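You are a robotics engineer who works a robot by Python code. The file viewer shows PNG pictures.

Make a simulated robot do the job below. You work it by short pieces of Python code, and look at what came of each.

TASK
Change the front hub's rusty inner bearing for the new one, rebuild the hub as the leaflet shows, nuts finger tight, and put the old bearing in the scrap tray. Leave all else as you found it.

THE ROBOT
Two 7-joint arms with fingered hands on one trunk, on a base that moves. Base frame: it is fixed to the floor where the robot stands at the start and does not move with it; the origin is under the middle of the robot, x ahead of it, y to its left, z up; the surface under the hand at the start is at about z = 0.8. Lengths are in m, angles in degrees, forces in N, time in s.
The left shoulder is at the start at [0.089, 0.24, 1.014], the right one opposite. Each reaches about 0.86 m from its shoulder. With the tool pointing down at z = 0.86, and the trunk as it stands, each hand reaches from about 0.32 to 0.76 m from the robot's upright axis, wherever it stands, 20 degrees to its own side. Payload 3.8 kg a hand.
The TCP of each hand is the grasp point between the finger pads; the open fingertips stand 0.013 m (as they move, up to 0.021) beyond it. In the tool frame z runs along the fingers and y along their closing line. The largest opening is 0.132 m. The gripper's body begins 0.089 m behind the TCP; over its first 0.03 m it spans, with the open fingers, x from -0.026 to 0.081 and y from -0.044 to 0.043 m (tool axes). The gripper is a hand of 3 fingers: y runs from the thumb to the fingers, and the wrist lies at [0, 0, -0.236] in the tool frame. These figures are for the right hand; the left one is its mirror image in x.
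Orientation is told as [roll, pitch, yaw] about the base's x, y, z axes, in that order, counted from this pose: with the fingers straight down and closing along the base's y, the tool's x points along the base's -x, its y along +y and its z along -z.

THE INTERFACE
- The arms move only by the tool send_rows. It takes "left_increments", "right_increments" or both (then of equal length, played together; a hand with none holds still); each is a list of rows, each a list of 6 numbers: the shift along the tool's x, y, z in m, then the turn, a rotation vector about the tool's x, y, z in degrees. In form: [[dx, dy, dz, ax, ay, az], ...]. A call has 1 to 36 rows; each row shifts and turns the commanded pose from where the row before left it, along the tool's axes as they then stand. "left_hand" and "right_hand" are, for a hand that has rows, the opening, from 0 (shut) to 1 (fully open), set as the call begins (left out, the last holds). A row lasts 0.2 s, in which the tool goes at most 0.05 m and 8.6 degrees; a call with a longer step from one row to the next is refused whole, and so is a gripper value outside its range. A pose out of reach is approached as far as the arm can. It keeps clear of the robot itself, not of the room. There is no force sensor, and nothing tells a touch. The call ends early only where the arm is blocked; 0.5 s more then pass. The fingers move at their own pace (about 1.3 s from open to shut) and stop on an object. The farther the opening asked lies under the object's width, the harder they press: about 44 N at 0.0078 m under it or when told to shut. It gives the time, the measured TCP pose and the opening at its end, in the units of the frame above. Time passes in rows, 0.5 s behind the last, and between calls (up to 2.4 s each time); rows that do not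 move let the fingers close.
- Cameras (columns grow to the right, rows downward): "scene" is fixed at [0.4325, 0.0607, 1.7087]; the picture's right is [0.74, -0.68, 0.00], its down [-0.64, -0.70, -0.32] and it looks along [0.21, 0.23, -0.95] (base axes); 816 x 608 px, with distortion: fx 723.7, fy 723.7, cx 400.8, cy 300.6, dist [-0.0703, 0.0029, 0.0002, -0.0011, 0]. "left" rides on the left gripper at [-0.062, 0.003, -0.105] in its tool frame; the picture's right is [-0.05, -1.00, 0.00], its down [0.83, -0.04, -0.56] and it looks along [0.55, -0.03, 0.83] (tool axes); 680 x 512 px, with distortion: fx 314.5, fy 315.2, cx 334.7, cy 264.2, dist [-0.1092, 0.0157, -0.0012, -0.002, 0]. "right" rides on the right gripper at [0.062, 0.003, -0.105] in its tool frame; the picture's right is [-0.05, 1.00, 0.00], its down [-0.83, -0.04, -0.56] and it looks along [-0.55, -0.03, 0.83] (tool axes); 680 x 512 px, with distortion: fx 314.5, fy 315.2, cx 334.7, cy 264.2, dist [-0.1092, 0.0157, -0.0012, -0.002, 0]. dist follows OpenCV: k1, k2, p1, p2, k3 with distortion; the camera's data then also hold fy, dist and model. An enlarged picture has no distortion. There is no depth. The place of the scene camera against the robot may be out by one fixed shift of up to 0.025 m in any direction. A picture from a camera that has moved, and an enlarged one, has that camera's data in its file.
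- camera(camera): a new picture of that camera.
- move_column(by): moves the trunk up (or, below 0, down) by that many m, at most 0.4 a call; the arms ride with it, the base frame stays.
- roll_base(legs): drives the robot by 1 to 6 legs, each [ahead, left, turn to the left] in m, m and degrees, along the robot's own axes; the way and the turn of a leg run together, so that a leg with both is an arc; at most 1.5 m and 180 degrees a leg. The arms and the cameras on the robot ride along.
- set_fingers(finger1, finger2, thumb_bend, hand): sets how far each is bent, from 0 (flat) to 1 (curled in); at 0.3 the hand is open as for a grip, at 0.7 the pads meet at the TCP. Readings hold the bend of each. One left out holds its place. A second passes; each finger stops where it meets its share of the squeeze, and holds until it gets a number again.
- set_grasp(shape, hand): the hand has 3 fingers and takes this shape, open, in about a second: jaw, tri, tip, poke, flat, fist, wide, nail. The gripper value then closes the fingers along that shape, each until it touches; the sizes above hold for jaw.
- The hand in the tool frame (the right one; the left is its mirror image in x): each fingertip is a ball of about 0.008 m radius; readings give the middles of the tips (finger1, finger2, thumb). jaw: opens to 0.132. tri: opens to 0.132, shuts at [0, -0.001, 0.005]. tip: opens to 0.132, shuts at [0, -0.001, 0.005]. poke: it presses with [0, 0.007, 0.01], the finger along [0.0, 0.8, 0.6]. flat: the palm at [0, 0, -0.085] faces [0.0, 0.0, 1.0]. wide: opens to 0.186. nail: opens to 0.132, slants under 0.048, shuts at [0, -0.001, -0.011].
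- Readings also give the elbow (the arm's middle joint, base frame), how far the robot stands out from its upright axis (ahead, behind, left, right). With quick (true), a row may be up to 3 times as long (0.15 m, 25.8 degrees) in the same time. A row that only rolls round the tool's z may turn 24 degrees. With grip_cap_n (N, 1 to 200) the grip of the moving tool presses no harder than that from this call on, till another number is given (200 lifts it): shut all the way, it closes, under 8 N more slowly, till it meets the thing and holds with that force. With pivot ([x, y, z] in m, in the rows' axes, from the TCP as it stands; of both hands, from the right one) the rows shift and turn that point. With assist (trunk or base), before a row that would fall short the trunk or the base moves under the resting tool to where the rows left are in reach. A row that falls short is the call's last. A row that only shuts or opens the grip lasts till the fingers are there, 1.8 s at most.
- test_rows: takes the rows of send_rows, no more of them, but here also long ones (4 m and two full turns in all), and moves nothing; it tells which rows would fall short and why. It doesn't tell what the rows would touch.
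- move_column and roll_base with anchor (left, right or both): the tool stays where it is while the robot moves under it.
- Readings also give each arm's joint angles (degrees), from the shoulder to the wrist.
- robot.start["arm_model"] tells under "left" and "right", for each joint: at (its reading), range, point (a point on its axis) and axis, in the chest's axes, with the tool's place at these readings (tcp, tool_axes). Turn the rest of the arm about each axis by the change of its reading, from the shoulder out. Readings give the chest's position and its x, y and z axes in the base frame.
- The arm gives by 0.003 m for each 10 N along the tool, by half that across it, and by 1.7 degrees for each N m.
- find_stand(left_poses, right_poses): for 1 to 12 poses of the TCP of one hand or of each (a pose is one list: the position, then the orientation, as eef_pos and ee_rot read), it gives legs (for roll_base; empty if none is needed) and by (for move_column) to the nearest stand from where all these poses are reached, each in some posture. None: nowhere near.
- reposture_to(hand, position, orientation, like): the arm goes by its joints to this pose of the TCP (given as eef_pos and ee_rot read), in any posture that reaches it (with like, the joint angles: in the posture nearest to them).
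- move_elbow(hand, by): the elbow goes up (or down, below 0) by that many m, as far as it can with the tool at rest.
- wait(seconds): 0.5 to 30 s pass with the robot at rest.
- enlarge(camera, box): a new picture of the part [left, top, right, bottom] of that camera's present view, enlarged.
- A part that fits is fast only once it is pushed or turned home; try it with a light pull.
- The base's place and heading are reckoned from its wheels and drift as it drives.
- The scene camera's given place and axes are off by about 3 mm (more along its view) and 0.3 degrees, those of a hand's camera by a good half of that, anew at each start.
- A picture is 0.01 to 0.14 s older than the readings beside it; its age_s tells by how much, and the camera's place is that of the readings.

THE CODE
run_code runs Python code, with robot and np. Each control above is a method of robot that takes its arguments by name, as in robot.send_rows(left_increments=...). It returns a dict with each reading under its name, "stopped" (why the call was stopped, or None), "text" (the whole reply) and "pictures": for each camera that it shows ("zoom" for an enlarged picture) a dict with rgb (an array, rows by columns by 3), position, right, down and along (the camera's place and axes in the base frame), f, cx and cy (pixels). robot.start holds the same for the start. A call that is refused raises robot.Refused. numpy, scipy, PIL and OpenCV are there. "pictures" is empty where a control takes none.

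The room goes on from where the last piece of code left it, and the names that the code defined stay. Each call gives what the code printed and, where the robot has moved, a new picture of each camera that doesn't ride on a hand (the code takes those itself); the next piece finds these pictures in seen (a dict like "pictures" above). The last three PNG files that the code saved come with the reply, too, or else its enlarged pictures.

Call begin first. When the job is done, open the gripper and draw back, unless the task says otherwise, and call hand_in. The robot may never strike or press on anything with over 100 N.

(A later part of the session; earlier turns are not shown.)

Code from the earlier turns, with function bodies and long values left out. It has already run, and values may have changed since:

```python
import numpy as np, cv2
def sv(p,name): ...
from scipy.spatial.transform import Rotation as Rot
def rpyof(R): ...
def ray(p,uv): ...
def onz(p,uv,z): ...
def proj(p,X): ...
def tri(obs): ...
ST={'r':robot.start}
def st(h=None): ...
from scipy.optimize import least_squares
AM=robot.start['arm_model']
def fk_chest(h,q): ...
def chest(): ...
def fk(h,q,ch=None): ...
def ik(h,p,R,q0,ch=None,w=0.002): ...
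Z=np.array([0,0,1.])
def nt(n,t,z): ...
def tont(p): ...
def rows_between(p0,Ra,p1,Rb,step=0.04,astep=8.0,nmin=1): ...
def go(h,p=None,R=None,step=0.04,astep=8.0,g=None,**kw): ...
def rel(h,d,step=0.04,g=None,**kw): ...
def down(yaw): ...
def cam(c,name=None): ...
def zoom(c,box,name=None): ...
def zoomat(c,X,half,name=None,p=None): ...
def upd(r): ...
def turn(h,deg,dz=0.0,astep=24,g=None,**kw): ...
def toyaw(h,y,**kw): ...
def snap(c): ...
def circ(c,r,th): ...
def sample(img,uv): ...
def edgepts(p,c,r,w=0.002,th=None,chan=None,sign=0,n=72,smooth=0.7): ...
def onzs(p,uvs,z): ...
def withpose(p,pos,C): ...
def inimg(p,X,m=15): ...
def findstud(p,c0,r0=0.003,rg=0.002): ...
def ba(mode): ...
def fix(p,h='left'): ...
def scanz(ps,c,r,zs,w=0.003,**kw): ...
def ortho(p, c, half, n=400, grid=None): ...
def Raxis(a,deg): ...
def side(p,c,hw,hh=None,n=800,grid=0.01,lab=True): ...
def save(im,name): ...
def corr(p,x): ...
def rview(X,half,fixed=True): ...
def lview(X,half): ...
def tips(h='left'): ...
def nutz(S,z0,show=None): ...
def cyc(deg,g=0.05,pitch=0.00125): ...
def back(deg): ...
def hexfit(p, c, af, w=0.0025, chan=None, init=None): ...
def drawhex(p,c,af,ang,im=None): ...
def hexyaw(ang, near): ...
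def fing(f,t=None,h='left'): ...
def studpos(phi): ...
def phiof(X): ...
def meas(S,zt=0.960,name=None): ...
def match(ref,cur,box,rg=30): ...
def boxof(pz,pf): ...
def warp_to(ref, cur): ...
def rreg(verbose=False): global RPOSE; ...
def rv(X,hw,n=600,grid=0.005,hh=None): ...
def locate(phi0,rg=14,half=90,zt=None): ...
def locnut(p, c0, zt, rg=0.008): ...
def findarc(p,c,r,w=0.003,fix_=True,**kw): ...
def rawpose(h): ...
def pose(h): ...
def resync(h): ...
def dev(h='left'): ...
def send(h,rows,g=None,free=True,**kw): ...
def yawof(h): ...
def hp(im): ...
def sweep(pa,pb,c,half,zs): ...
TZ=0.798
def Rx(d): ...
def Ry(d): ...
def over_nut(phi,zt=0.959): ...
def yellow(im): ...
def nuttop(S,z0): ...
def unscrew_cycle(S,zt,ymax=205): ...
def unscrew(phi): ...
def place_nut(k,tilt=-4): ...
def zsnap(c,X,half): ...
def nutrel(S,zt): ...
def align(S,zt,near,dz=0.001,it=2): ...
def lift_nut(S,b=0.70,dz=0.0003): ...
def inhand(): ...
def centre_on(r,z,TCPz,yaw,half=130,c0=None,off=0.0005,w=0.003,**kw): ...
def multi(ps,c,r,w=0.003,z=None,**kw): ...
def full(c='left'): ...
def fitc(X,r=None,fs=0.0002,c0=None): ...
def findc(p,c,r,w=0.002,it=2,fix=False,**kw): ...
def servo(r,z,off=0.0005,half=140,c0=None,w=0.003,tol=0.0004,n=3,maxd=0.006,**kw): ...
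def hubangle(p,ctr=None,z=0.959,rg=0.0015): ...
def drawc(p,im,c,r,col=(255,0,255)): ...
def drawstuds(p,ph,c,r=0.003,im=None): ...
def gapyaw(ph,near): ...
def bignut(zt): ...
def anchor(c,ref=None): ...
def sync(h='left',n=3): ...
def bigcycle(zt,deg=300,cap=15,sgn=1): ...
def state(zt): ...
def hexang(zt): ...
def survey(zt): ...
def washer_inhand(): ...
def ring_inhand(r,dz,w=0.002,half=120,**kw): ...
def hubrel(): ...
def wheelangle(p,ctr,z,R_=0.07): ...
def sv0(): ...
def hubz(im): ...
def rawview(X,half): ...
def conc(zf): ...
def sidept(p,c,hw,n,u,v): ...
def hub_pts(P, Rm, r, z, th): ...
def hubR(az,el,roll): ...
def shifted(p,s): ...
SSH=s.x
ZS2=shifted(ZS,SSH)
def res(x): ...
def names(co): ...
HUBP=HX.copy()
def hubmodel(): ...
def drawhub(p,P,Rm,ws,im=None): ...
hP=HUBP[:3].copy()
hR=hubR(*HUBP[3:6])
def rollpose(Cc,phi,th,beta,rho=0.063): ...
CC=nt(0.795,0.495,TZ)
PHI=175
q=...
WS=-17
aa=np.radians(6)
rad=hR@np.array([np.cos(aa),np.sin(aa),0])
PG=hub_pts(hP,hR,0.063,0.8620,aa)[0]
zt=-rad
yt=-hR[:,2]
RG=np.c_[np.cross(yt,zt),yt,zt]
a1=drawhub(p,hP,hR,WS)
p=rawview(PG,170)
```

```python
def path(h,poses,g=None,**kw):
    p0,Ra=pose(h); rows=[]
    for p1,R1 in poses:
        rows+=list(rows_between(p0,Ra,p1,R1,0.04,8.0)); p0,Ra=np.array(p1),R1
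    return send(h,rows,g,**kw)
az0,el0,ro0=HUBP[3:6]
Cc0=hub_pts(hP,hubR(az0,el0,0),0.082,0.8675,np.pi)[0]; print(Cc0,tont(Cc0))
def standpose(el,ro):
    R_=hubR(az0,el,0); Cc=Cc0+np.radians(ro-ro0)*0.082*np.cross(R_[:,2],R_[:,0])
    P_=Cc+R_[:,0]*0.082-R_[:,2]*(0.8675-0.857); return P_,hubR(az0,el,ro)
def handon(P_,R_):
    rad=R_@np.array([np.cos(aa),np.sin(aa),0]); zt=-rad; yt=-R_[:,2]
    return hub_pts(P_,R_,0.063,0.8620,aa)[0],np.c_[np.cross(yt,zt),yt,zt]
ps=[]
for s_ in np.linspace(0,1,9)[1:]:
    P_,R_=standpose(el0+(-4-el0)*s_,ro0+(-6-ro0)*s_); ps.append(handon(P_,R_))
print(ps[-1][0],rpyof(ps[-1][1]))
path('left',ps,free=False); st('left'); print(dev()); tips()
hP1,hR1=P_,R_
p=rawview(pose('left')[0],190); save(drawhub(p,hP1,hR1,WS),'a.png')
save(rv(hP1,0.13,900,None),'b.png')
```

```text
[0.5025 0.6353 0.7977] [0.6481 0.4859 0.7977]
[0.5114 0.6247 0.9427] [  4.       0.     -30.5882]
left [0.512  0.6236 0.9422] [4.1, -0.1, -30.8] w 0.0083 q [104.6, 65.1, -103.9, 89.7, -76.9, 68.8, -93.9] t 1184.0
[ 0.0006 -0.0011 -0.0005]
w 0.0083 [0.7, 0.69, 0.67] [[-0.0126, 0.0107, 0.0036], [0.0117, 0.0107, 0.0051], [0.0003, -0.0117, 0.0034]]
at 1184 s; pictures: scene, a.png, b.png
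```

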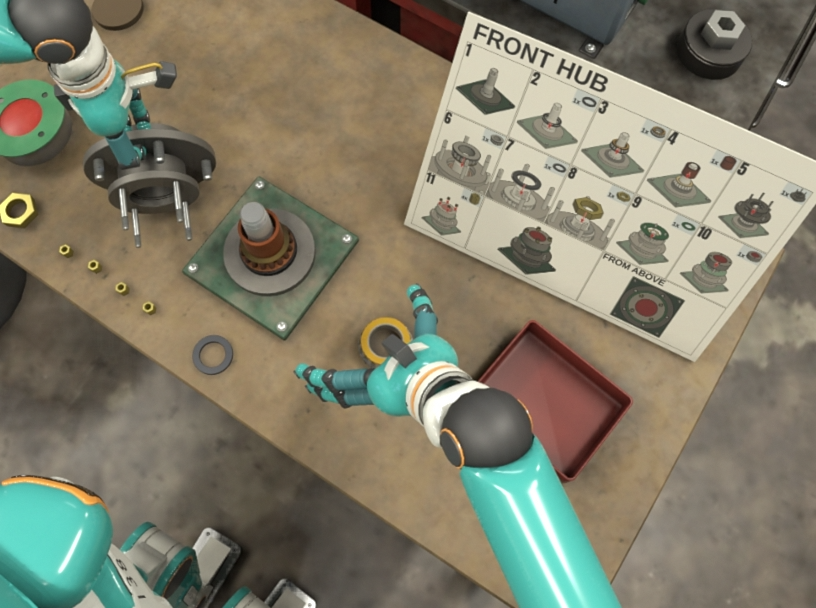

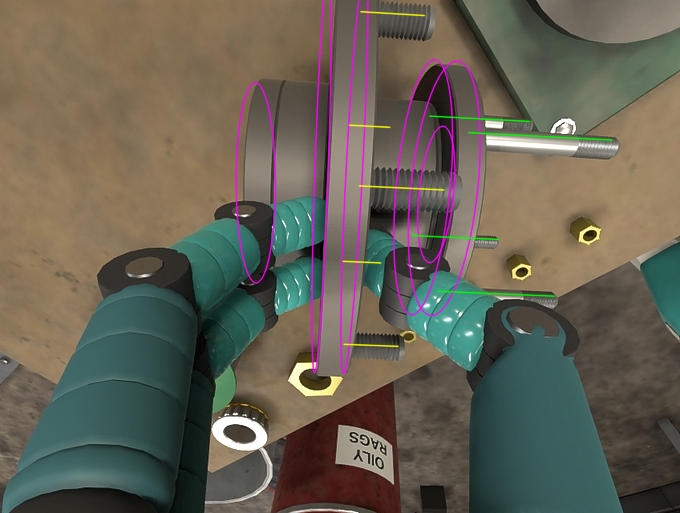

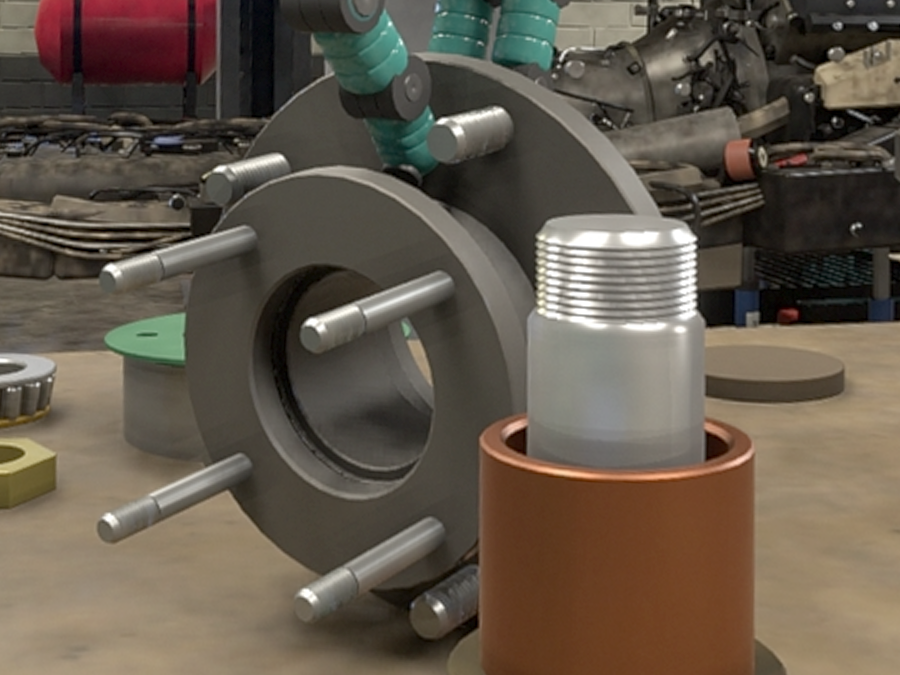

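```python
PHI=165; CC=nt(0.765,0.472,TZ)
p0_,Ra_=pose('left')
p1_,Rb_=rollpose(CC,PHI,0,0); p1_[2]=0.9427
ps=[(p0_+Z*0.004,Ra_),(p0_+Z*0.008,Ra_)]
from scipy.spatial.transform import Slerp
sl=Slerp([0,1],Rot.from_matrix([Ra_,Rb_]))
for s_ in np.linspace(0,1,15)[1:]:
    e_=s_*s_*(3-2*s_)*0.5+s_*0.5
    ps.append((p0_+(p1_-p0_)*e_+Z*0.008,sl(s_).as_matrix()))
ps+=[(p1_+Z*0.008,Rb_),(p1_+Z*0.004,Rb_),(p1_,Rb_)]
rows=[];a_,b_=p0_,Ra_
for pp,RR in ps: rows+=list(rows_between(a_,b_,pp,RR,0.04,8.0)); a_,b_=pp,RR
print(len(rows)); print(robot.test_rows(left_increments=[[float(v) for v in x] for x in rows])['text'][:400])
```

```text
19
every row is in reach
left fingertips at the last pose, as now bent (base frame): [[0.618, 0.664, 0.939], [0.612, 0.641, 0.938], [0.636, 0.647, 0.94]]
at 1184 s; pictures: scene
```

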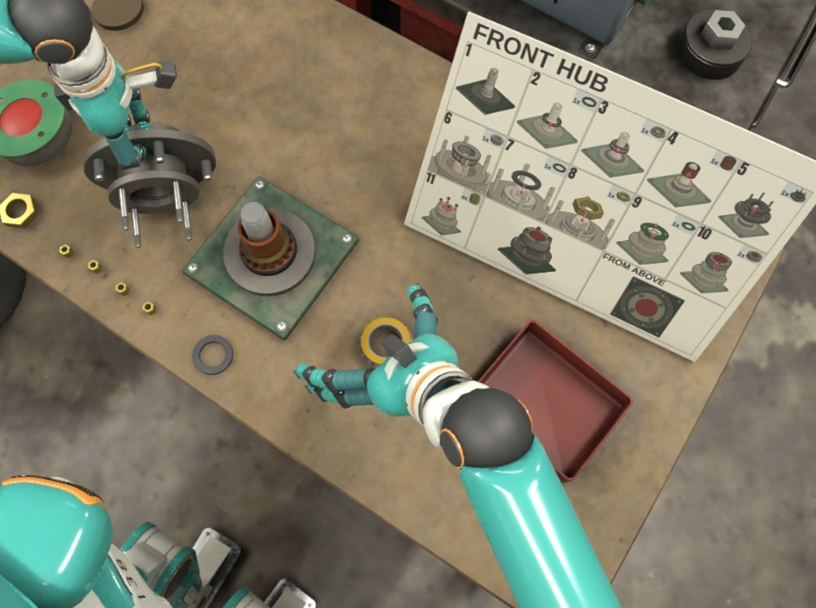

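```python
ST['bad']=False
send('left',rows,free=False); st('left'); print(dev(),ST['bad']); tips()
hR2=hubR(PHI+180,0,-6); hP2=p1_-hR2@np.array([0.063*np.cos(aa),0.063*np.sin(aa),0.005])
p=rawview(pose('left')[0],190); save(drawhub(p,hP2,hR2,WS),'a.png')
rreg(); pr=rview(hP2,110); save(cv2.rotate(drawhub(pr,hP2,hR2,WS),cv2.ROTATE_180),'b.png')
```

```text
left [0.6256 0.6501 0.9501] [0.4, 0.3, 75.3] w 0.0078 q [100.1, 38.3, -104.3, 32.1, -60.6, 81.1, -18.9] t 1187.9
[ 0.0008 -0.0001  0.0074] False
w 0.0078 [0.69, 0.69, 0.67] [[-0.0126, 0.0107, 0.0036], [0.0117, 0.0097, 0.0039], [-0.0001, -0.0126, 0.0037]]
at 1188 s; pictures: scene, a.png, b.png
```

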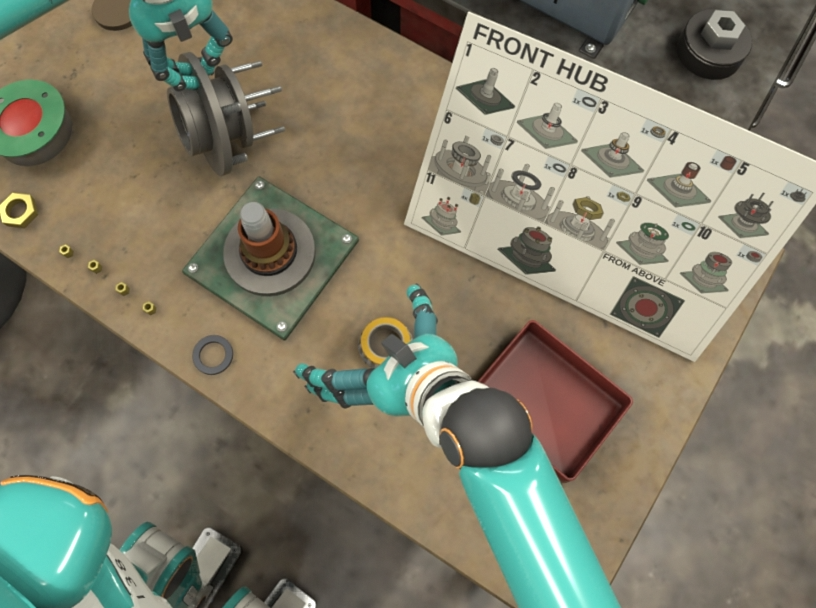

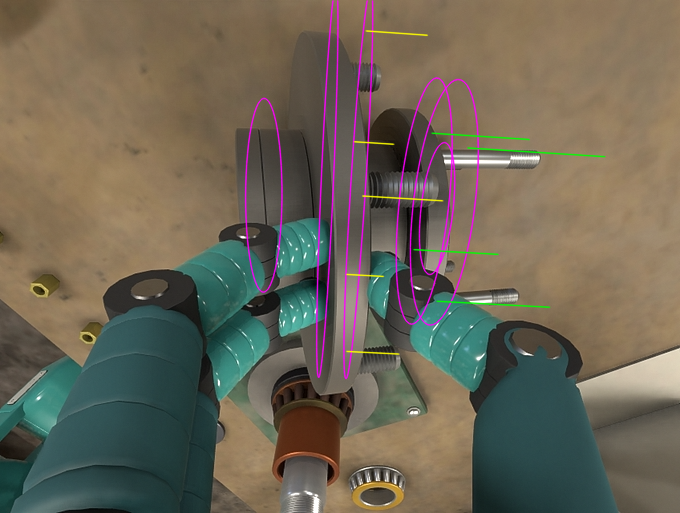

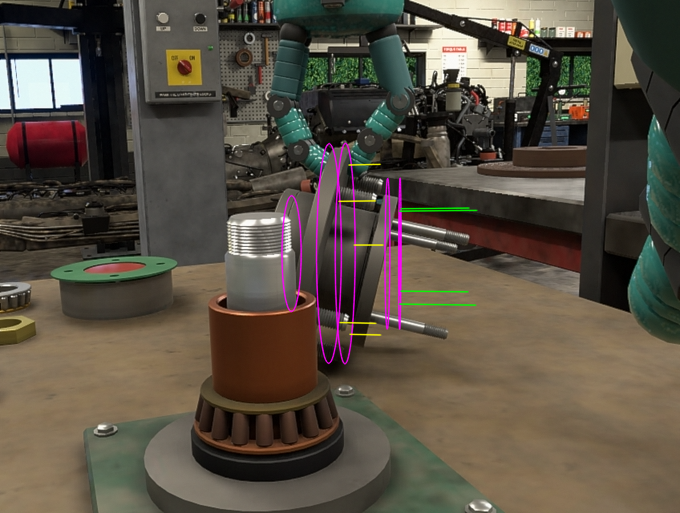

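```python
for k in range(2):
    send('left',[[0]*6],free=False); print(dev(),ST['r']['left_ee_rot'])
pL=rawview(pose('left')[0],190); sv(pL,'a.png')
rreg(); pRr=rview(hP2,75); sv(pRr,'b.png')
ZS3=shifted(robot.enlarge(camera='scene',box=[140,20,320,200])['pictures']['zoom'],SSH); sv(ZS3,'c.png')
```

```text
[ 0.0009 -0.0003  0.0073] [0.4, 0.3, 75.3]
[ 0.0009 -0.0002  0.0073] [0.4, 0.3, 75.3]
at 1189 s; pictures: scene, a.png, b.png, c.png
```

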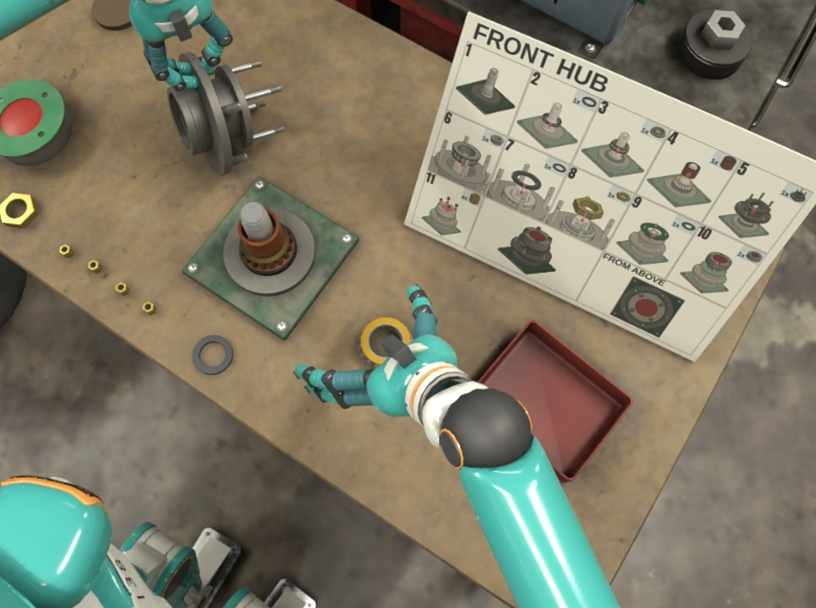

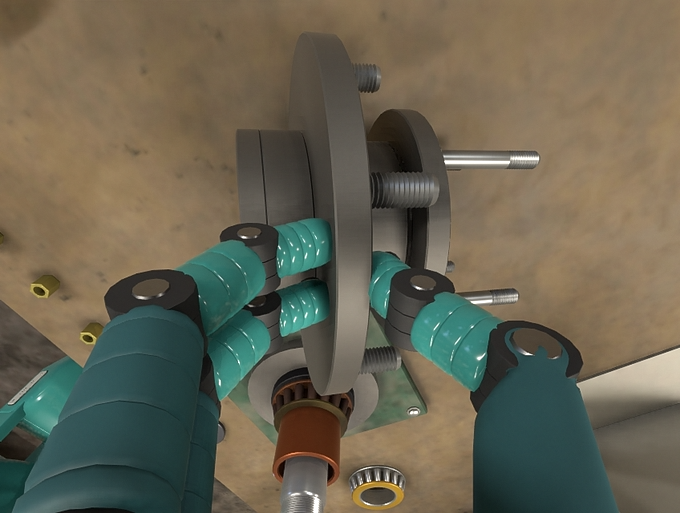

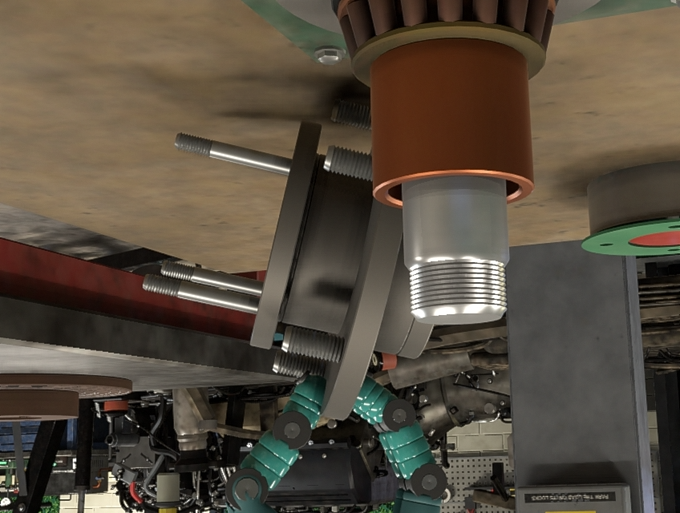

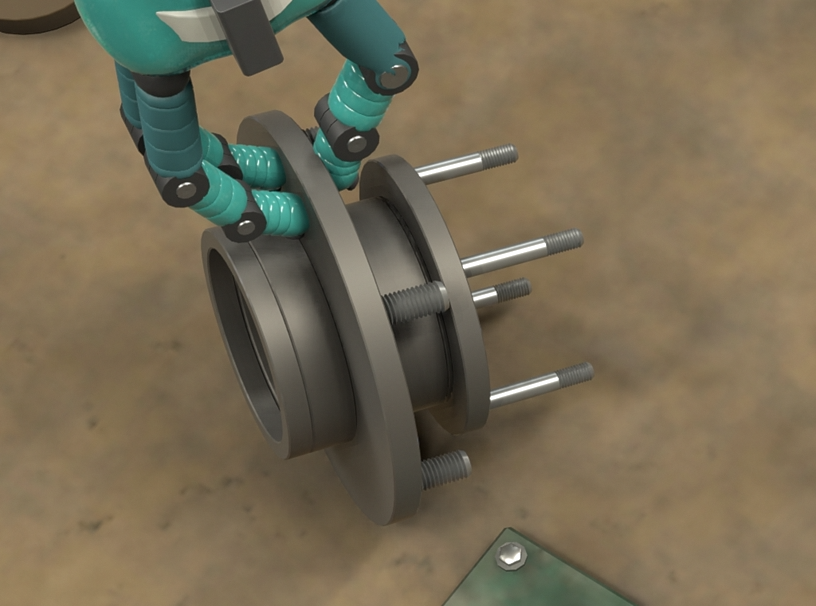

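```python
def fithub(obs,x0):
    def rs(x):
        Rm_=hubR(*x[3:6]); return np.concatenate([(proj(p,hub_pts(x[:3],Rm_,r,z,np.radians(a)))[0]-uv)*w for p,r,z,a,uv,w in obs])
    s=least_squares(rs,x0,x_scale=[.01,.01,.01,5,5,5]); print(s.x,s.fun.round(1)); return s.x
obs=[(ZS3,0.046,0.959,a,uv,1) for a,uv in [(-45,(516,153)),(45,(581,237)),(-135,(527,287)),(135,(592,371))]]
obs+=[(pRr,0.046,0.959,a,uv,1) for a,uv in [(135,(176,142)),(-45,(161,269)),(45,(143,283))]]
obs+=[(pL,0.046,0.959,a,uv,1) for a,uv in [(-45,(538,159)),(45,(517,296))]]
obs+=[(ZS3,0.046,0.907,a,uv,1) for a,uv in [(45,(462,267)),(135,(485,399))]]
obs+=[(pRr,0.046,0.907,a,uv,1) for a,uv in [(135,(292,167)),(45,(259,304))]]
HX2=fithub(obs,np.r_[hP2,345,-12,-6]); hP2=HX2[:3]; hR2=hubR(*HX2[3:])
print('low',hub_pts(hP2,hR2,0.082,0.8675,np.linspace(0,6.28,100))[:,2].min())
print('tcp in hub',hR2.T@(rawpose('left')[0]-hP2)+[0,0,0.857])
save(drawhub(pL,hP2,hR2,WS),'a.png'); save(drawhub(pRr,hP2,hR2,WS),'b.png'); save(drawhub(ZS3,hP2,hR2,WS),'c.png')
```

```text
[  0.6039   0.6398   0.8811 345.5549 -13.4302 -16.6618] [ 0.9 -2.3  2.9 -2.8  3.1 -2.4  2.2 -2.6 -0.1 -1.9  3.  -2.4  0.6 -2.  -3.5  1.6 -0.3  0.3 -0.8  0.9 -7.   4.1 -1.9  0.8 -1.6  2.6]
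low 0.7989111370765754
tcp in hub [0.0727 0.0057 0.8591]
at 1189 s; pictures: a.png, b.png, c.png
```

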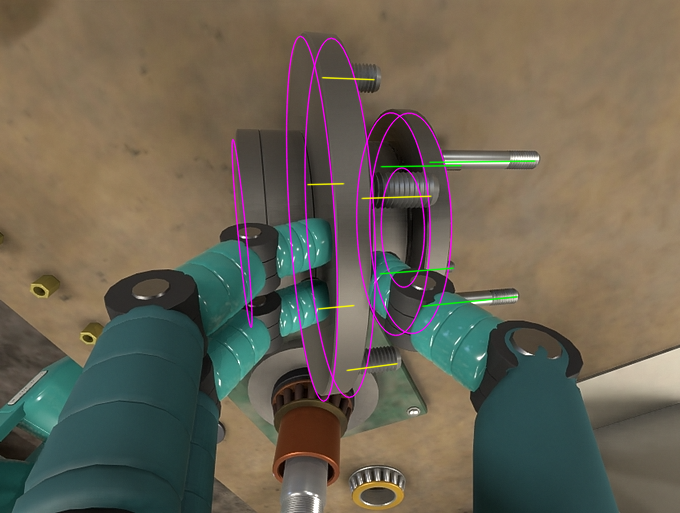

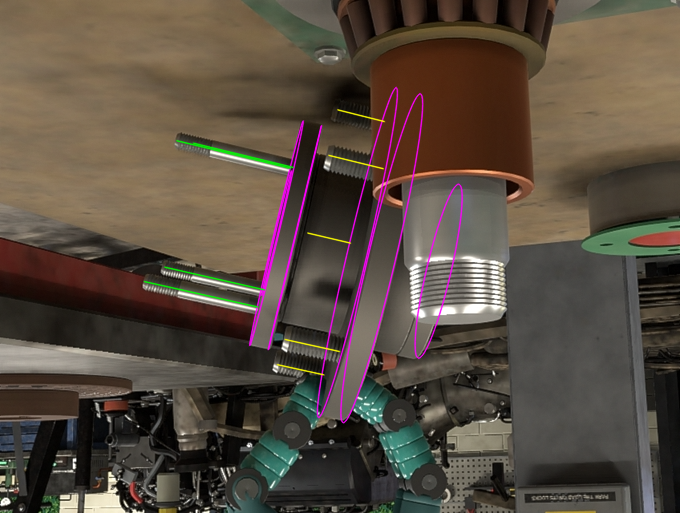

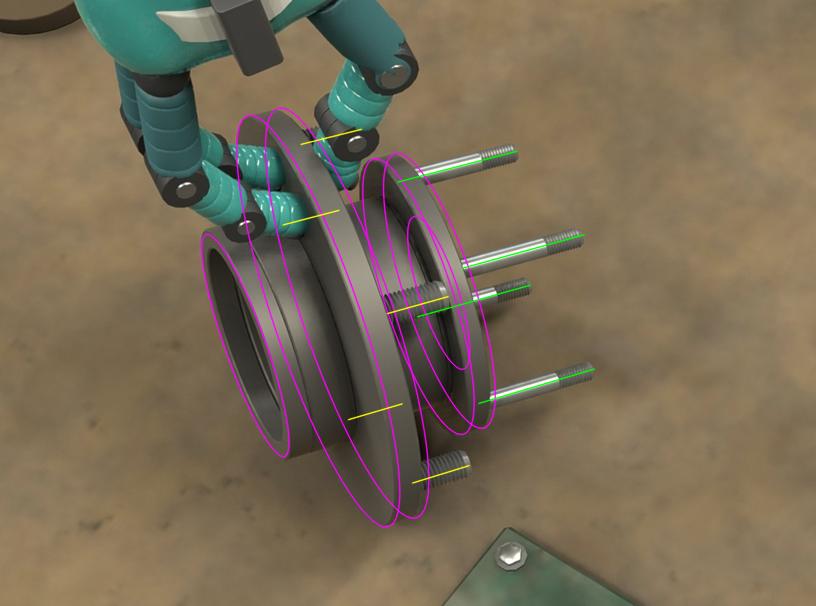

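```python
az0,el0,ro0=HX2[3:6]
Cc0=hub_pts(hP2,hubR(az0,el0,0),0.082,0.8675,np.pi)[0]; Cc0[2]=TZ; print(tont(Cc0))
tl=hR2.T@(rawpose('left')[0]-hP2); tl[2]=0.0045
go('left',rawpose('left')[0]*[0,0,1]+pose('left')[0]*[1,1,0],step=0.004,free=False); print(dev())
send('left',[[0]*6],g=0.0,grip_cap_n=12,free=False); print(dev()); tips()
ps=[]
for s_ in np.linspace(0,1,6)[1:]:
    P_,R_=standpose(el0+(-2-el0)*s_,ro0+(-4.5-ro0)*s_); ps.append((P_+R_@tl,down(az0-270)))
print([tont(x[0]) for x in ps])
path('left',ps,free=False); print(dev()); tips()
hP3,hR3=P_,R_
pL=rawview(pose('left')[0],190); save(drawhub(pL,hP3,hR3,WS),'a.png')
rreg(); pRr=rview(hP3,75); save(drawhub(pRr,hP3,hR3,WS),'b.png')
```

```text
[0.7395 0.4686 0.798 ]
[-0.0002 -0.0005  0.0002]
[ 0.0016 -0.0014  0.0014]
w 0.0069 [0.69, 0.69, 0.67] [[-0.0128, 0.0093, 0.005], [0.0118, 0.0094, 0.0051], [-0.0003, -0.0134, 0.004]]
[array([0.7647, 0.4647, 0.9502]), array([0.7562, 0.4619, 0.9515]), array([0.7477, 0.4591, 0.9524]), array([0.7391, 0.4564, 0.9529]), array([0.7305, 0.4537, 0.9531])]
[-0.0003  0.0002  0.0068]
w 0.0073 [0.69, 0.69, 0.67] [[-0.0128, 0.0093, 0.005], [0.0118, 0.0094, 0.0051], [0.0001, -0.0138, 0.0042]]
at 1191 s; pictures: scene, a.png, b.png
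```

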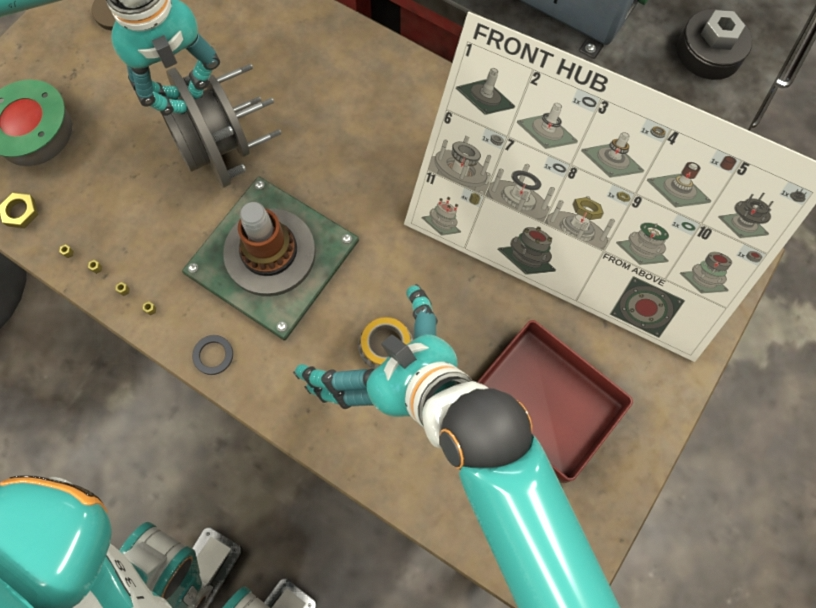

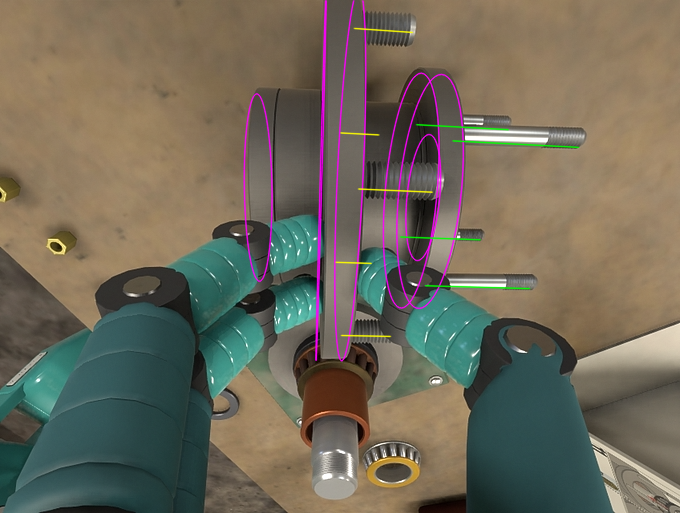

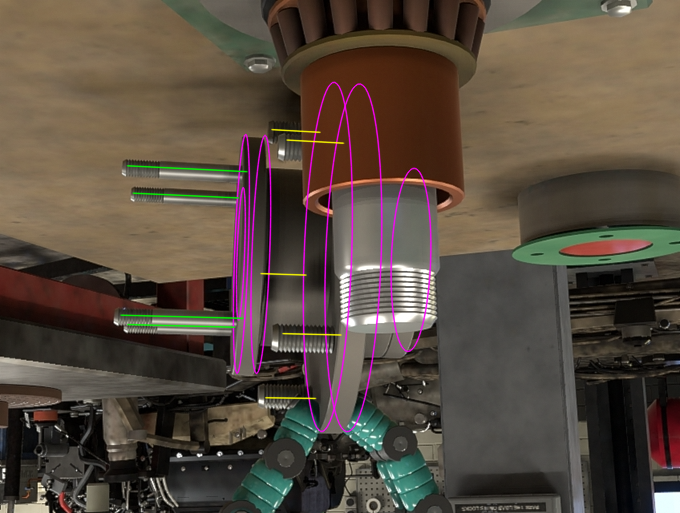

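```python
send('left',[[0]*6],g=0.13,free=False); print(dev()); tips()
rel('left',[0,0,-0.011],step=0.004,free=False); print(dev())
send('left',[[0]*6],g=0.0,grip_cap_n=15,free=False); print(dev()); tips(); st('left')
pL=rawview(pose('left')[0],190); save(drawhub(pL,hP3,hR3,WS),'a.png')
rreg(); pRr=rview(hP3,75); save(drawhub(pRr,hP3,hR3,WS),'b.png')
```

```text
[ 0.0003 -0.0018  0.0008]
w 0.0183 [0.66, 0.66, 0.63] [[-0.0122, 0.0138, 0.0049], [0.0121, 0.0147, 0.0047], [-0.0001, -0.0212, 0.0045]]
[ 0.0014 -0.0011  0.0016]
[ 0.0011 -0.0014  0.0005]
w 0.0081 [0.72, 0.71, 0.65] [[-0.0121, 0.0036, 0.0037], [0.0121, 0.0055, 0.0043], [0.0003, -0.0191, 0.005]]
left [0.5915 0.6238 0.9426] [0.0, 0.3, 75.6] w 0.0081 q [104.3, 48.4, -108.5, 57.9, -61.2, 72.5, -5.8] t 1195.1
at 1195 s; pictures: scene, a.png, b.png
```

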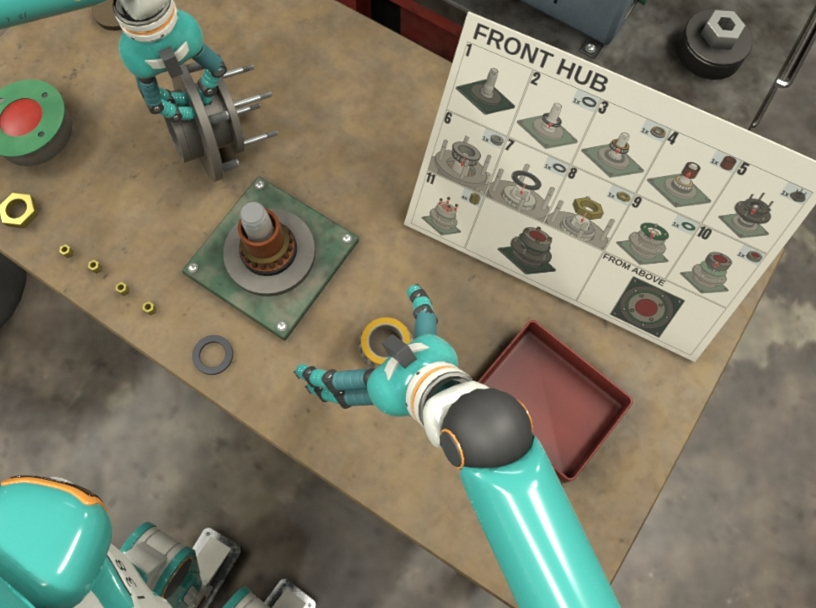

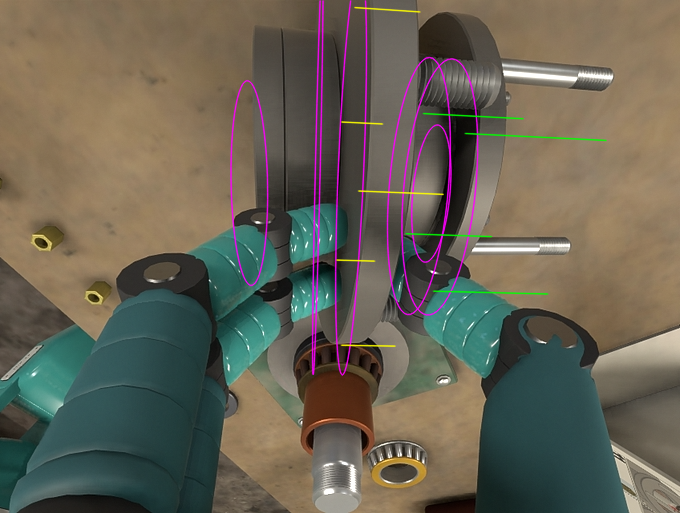

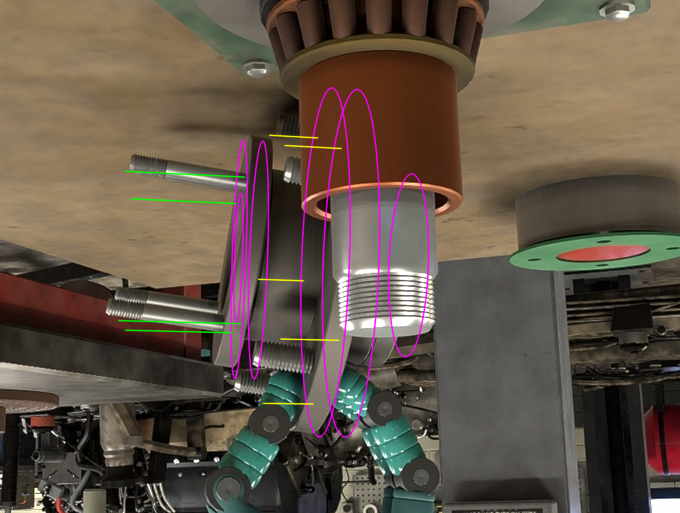

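```python
ZS3=shifted(robot.enlarge(camera='scene',box=[140,20,320,200])['pictures']['zoom'],SSH); sv(ZS3,'c.png')
pL=rawview(pose('left')[0]-Z*0.02,200); sv(pL,'a.png')
rreg(); pRr=rview(hP3,75); sv(pRr,'b.png')
```

```text
at 1195 s; pictures: c.png, a.png, b.png
```

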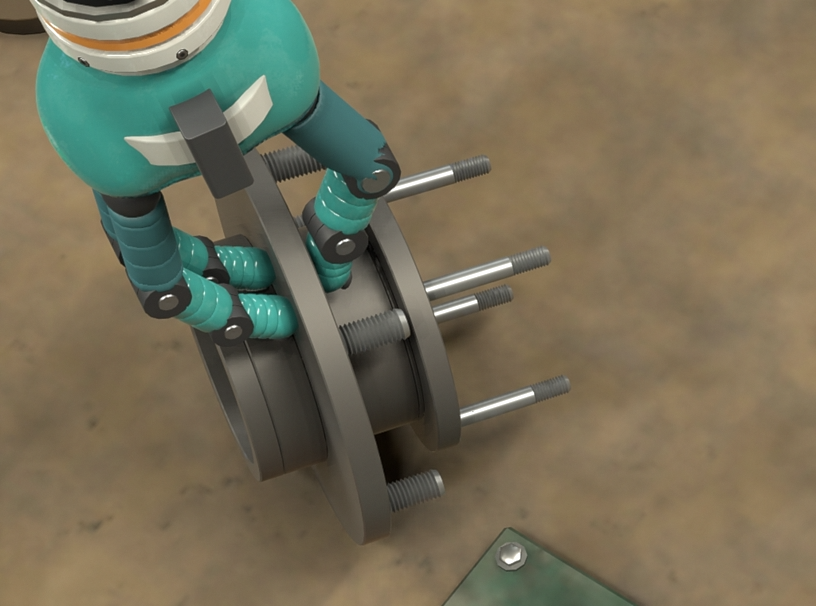

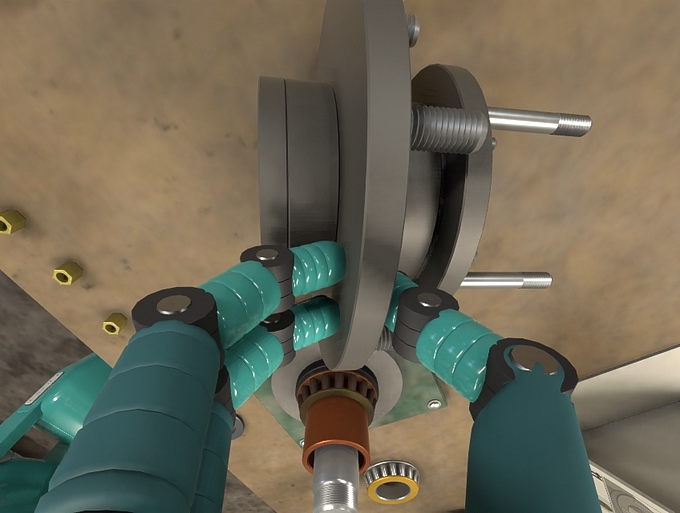

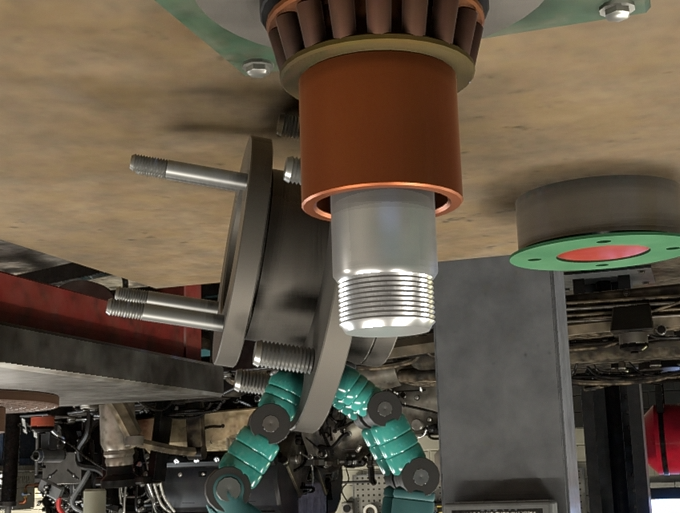

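```python
obs=[(ZS3,0.046,0.959,a,uv,1) for a,uv in [(-45,(488,164)),(45,(548,255)),(-135,(510,294)),(135,(568,384))]]
obs+=[(pRr,0.046,0.959,a,uv,1) for a,uv in [(135,(131,163)),(-45,(115,294)),(45,(107,306))]]
obs+=[(pL,0.046,0.959,a,uv,1) for a,uv in [(-45,(589,126)),(45,(551,280))]]
obs+=[(ZS3,0.046,0.907,a,uv,1) for a,uv in [(45,(425,290))]]
obs+=[(pRr,0.046,0.907,a,uv,1) for a,uv in [(135,(246,182)),(45,(222,324))]]
HX2=fithub(obs,np.r_[hP3,345,-8,-15]); hP2=HX2[:3]; hR2=hubR(*HX2[3:])
print('low',hub_pts(hP2,hR2,0.082,0.8675,np.linspace(0,6.28,100))[:,2].min())
tl=hR2.T@(rawpose('left')[0]-hP2); print('tcp in hub',tl+[0,0,0.857],np.hypot(*tl[:2]),np.degrees(np.arctan2(tl[1],tl[0])))
az0,el0,ro0=HX2[3:6]
Cc0=hub_pts(hP2,hubR(az0,el0,0),0.082,0.8675,np.pi)[0]; Cc0[2]=TZ; print(tont(Cc0))
save(drawhub(pL,hP2,hR2,WS),'a.png')
```

```text
[  0.5898   0.6415   0.88   343.9509  -9.5893 -15.2616] [ 2.5 -1.8  2.8 -1.8  1.4 -2.   1.2 -1.5  0.9 -0.9  1.5 -0.6 -0.1  0.1 -3.5 -0.4 -2.3 -0.4 -0.1  0.7  1.7  1.5  0.7  0.8]
low 0.797422784936324
tcp in hub [0.0562 0.0325 0.853 ] 0.06494428612061846 30.024457059782016
[0.7313 0.4713 0.798 ]
at 1195 s; pictures: a.png
```

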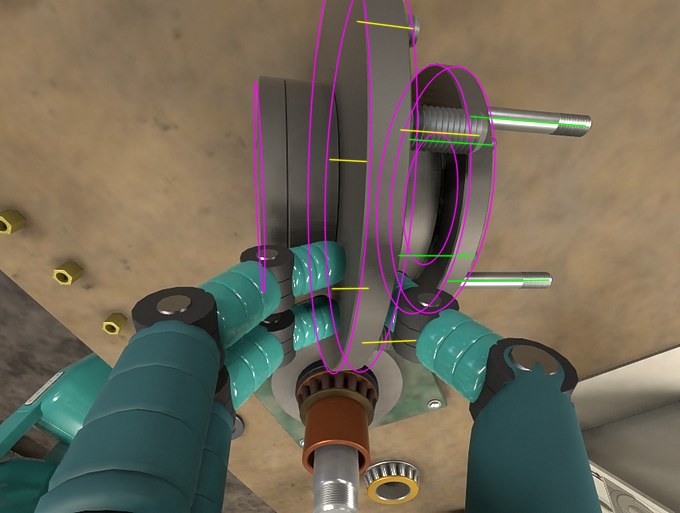

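```python
QT=np.array([0,-0.0072,0.0045])
ql=hR2.T@(rawpose('left')[0]+rawpose('left')[1]@QT-hP2); print(ql+[0,0,0.857]); RHO=np.hypot(*ql[:2]); qa=np.degrees(np.arctan2(ql[1],ql[0])); print(RHO,qa)
ql[2]=0.0045
send('left',[[0]*6],g=0.0,grip_cap_n=22,free=False); tips()
ps=[]
for s_ in np.linspace(0,1,7)[1:]:
    P_,R_=standpose(el0+(0-el0)*s_,ro0+(-qa-ro0)*s_); Rh=down(az0-270); ps.append((P_+R_@ql-Rh@QT,Rh))
Q0=P_+R_@ql; PHI=175
for ph in (az0-180+5,PHI):
    Rh=down(ph-90); ps.append((Q0-Rh@QT,Rh))
uu=np.array([np.cos(np.radians(PHI)),np.sin(np.radians(PHI)),0]); CC=Q0+uu*0.006; CC[2]=TZ
def laypose(th,beta):
    Q,Rh=rollpose(CC,PHI,th,beta,RHO); return Q-Rh@QT,Rh
ps+=[laypose(th,th) for th in (5,10,15,20)]
print([tont(x[0]) for x in ps], 'final centre',tont(CC+uu*0.092))
ST['bad']=False
path('left',ps,free=False); print(dev(),ST['bad']); tips()
def laymodel(th):
    Q,_=rollpose(CC,PHI,th,0,RHO); R_=hubR(PHI+180,th if th<89.9 else 89.9,-qa); return Q-R_@ql,R_
hP3,hR3=laymodel(20)
pL=rawview(pose('left')[0],190); save(drawhub(pL,hP3,hR3,WS),'a.png')
ZS3=shifted(robot.enlarge(camera='scene',box=[60,20,320,220])['pictures']['zoom'],SSH); save(drawhub(ZS3,hP3,hR3,WS),'b.png')
```

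```text
[0.0532 0.0315 0.8609]
0.061769732166188446 30.625091460638668
w 0.008 [0.72, 0.71, 0.65] [[-0.0121, 0.0036, 0.0037], [0.0121, 0.0055, 0.0043], [0.0006, -0.0191, 0.0039]]
[array([0.7318, 0.4593, 0.9442]), array([0.7317, 0.4667, 0.9451]), array([0.7316, 0.4742, 0.9457]), array([0.7315, 0.4818, 0.9461]), array([0.7314, 0.4893, 0.9463]), array([0.7312, 0.4969, 0.9463]), array([0.7309, 0.4964, 0.9463]), array([0.7306, 0.4957, 0.9463]), array([0.7185, 0.5   , 0.9456]), array([0.7064, 0.5044, 0.9438]), array([0.6945, 0.5086, 0.9409]), array([0.683 , 0.5128, 0.9369])] final centre [0.6452 0.5264 0.798 ]
[-0.0022 -0.0005  0.0017] False
w 0.0083 [0.71, 0.71, 0.65] [[-0.012, 0.0047, 0.0038], [0.0123, 0.0065, 0.0042], [-0.0001, -0.0175, 0.0036]]
at 1199 s; pictures: scene, a.png, b.png
```

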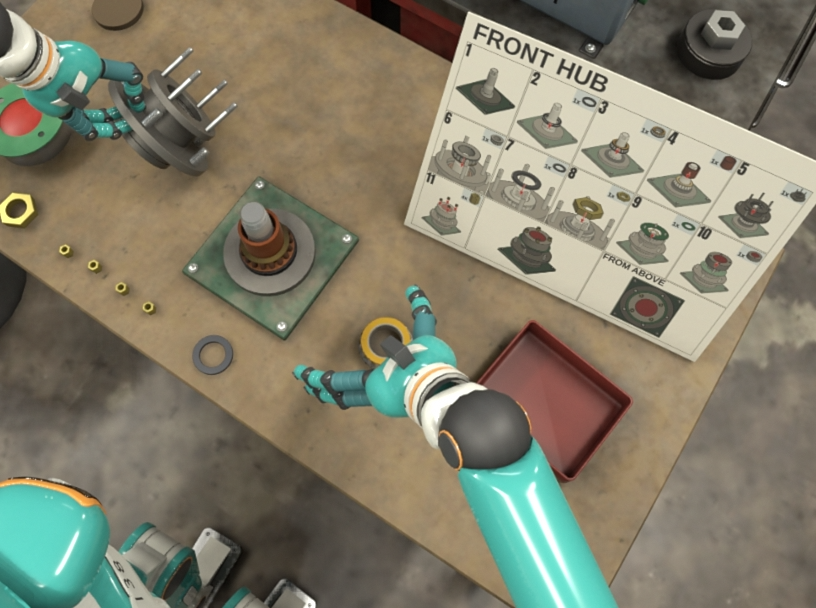

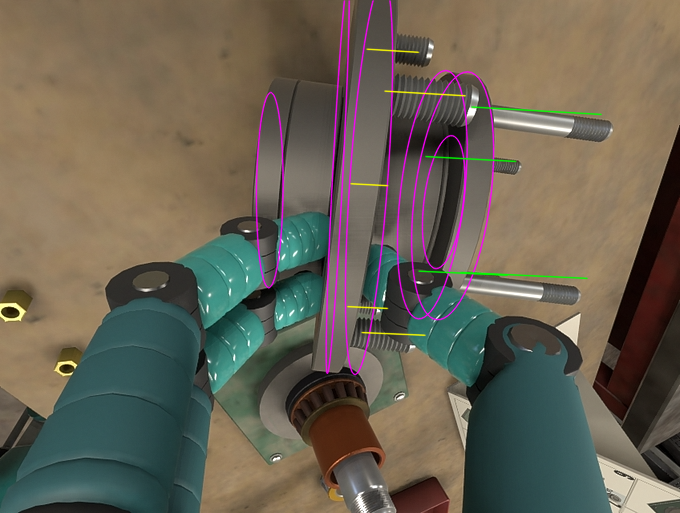

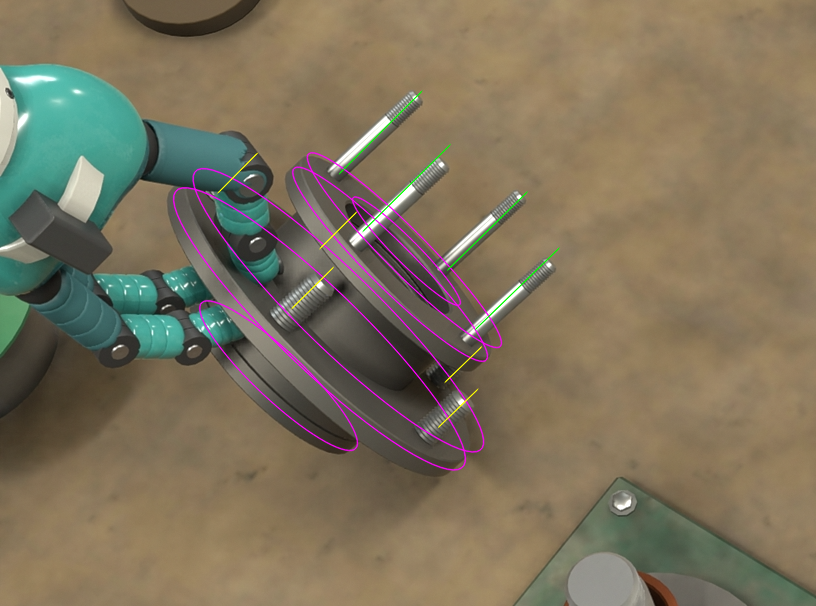

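```python
def betaof(th): return np.interp(th,[0,36,52,90],[0,36,46,56])
ps=[laypose(th,betaof(th)) for th in (25,30,35,40,45,50,54,58)]
path('left',ps,free=False); print(dev(),ST['bad']); tips(); st('left'); print(ST['r']['left_elbow'])
hP3,hR3=laymodel(58)
pL=rawview(pose('left')[0],190); save(drawhub(pL,hP3,hR3,WS),'a.png')
ZS3=shifted(robot.enlarge(camera='scene',box=[20,40,280,240])['pictures']['zoom'],SSH); save(drawhub(ZS3,hP3,hR3,WS),'b.png')
save(rv(hP3,0.16,900,None),'c.png')
```

```text
[ 0.0011 -0.0008 -0.001 ] False
w 0.0063 [0.7, 0.7, 0.66] [[-0.0125, 0.0066, 0.0049], [0.0122, 0.0081, 0.0058], [-0.0002, -0.0148, 0.0036]]
left [0.4554 0.676  0.8809] [-47.9, 0.0, 84.8] w 0.0063 q [65.5, 94.4, -90.8, 119.4, -166.0, 18.7, 80.5] t 1200.8
[0.0565, 0.7775, 1.224]
at 1201 s; pictures: scene, a.png, b.png, c.png
```

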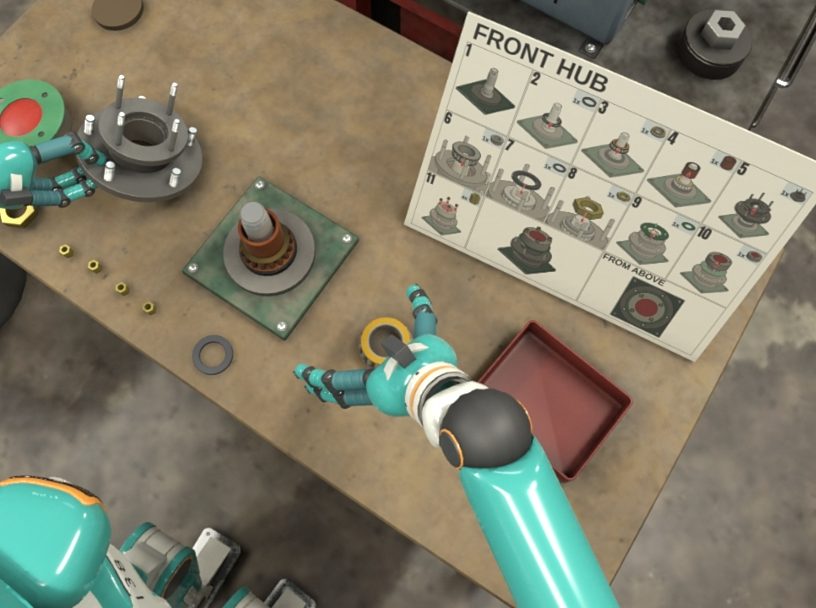

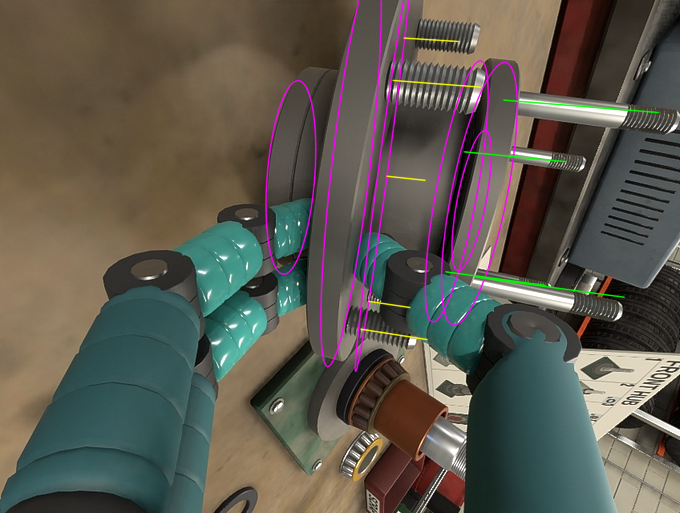

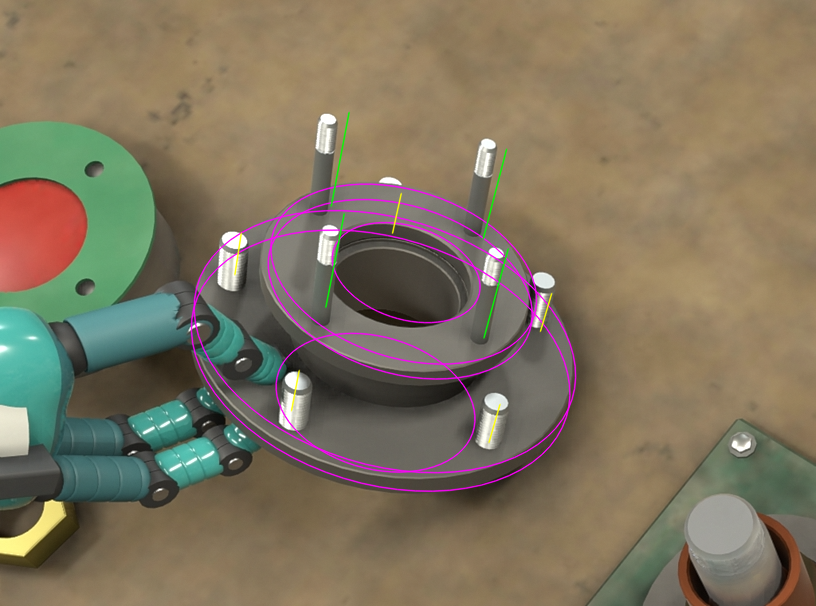

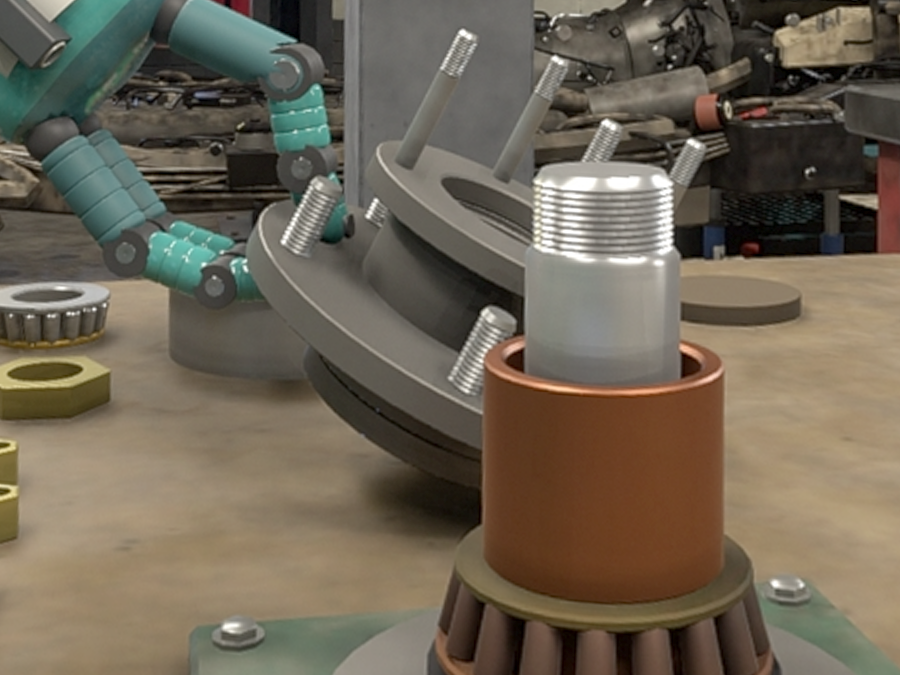

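```python
def mkrows(h,poses):
    p0,Ra=pose(h); rows=[]
    for p1,R1 in poses:
        rows+=list(rows_between(p0,Ra,p1,R1,0.04,8.0)); p0,Ra=np.array(p1),R1
    return [[float(v) for v in x] for x in rows]
def test(h,poses): print(robot.test_rows(**{h+'_increments':mkrows(h,poses)})['text'][:500])
print(AM['left']['range'])
ps=[laypose(th,betaof(th)) for th in (62,66,70,74,78,81,84,86,88,89.5)]
test('left',ps+[(ps[-1][0]+uu*0.04+Z*0.005,ps[-1][1])])
```

```text
[[-66.0, 170.0], [-23.0, 147.0], [-147.0, 147.0], [2.0, 144.0], [-164.0, 164.0], [-115.0, 115.0], [-172.0, 172.0]]
every row is in reach
left fingertips at the last pose, as now bent (base frame): [[0.382, 0.695, 0.827], [0.38, 0.671, 0.825], [0.391, 0.682, 0.846]]
at 1201 s; pictures: scene
```

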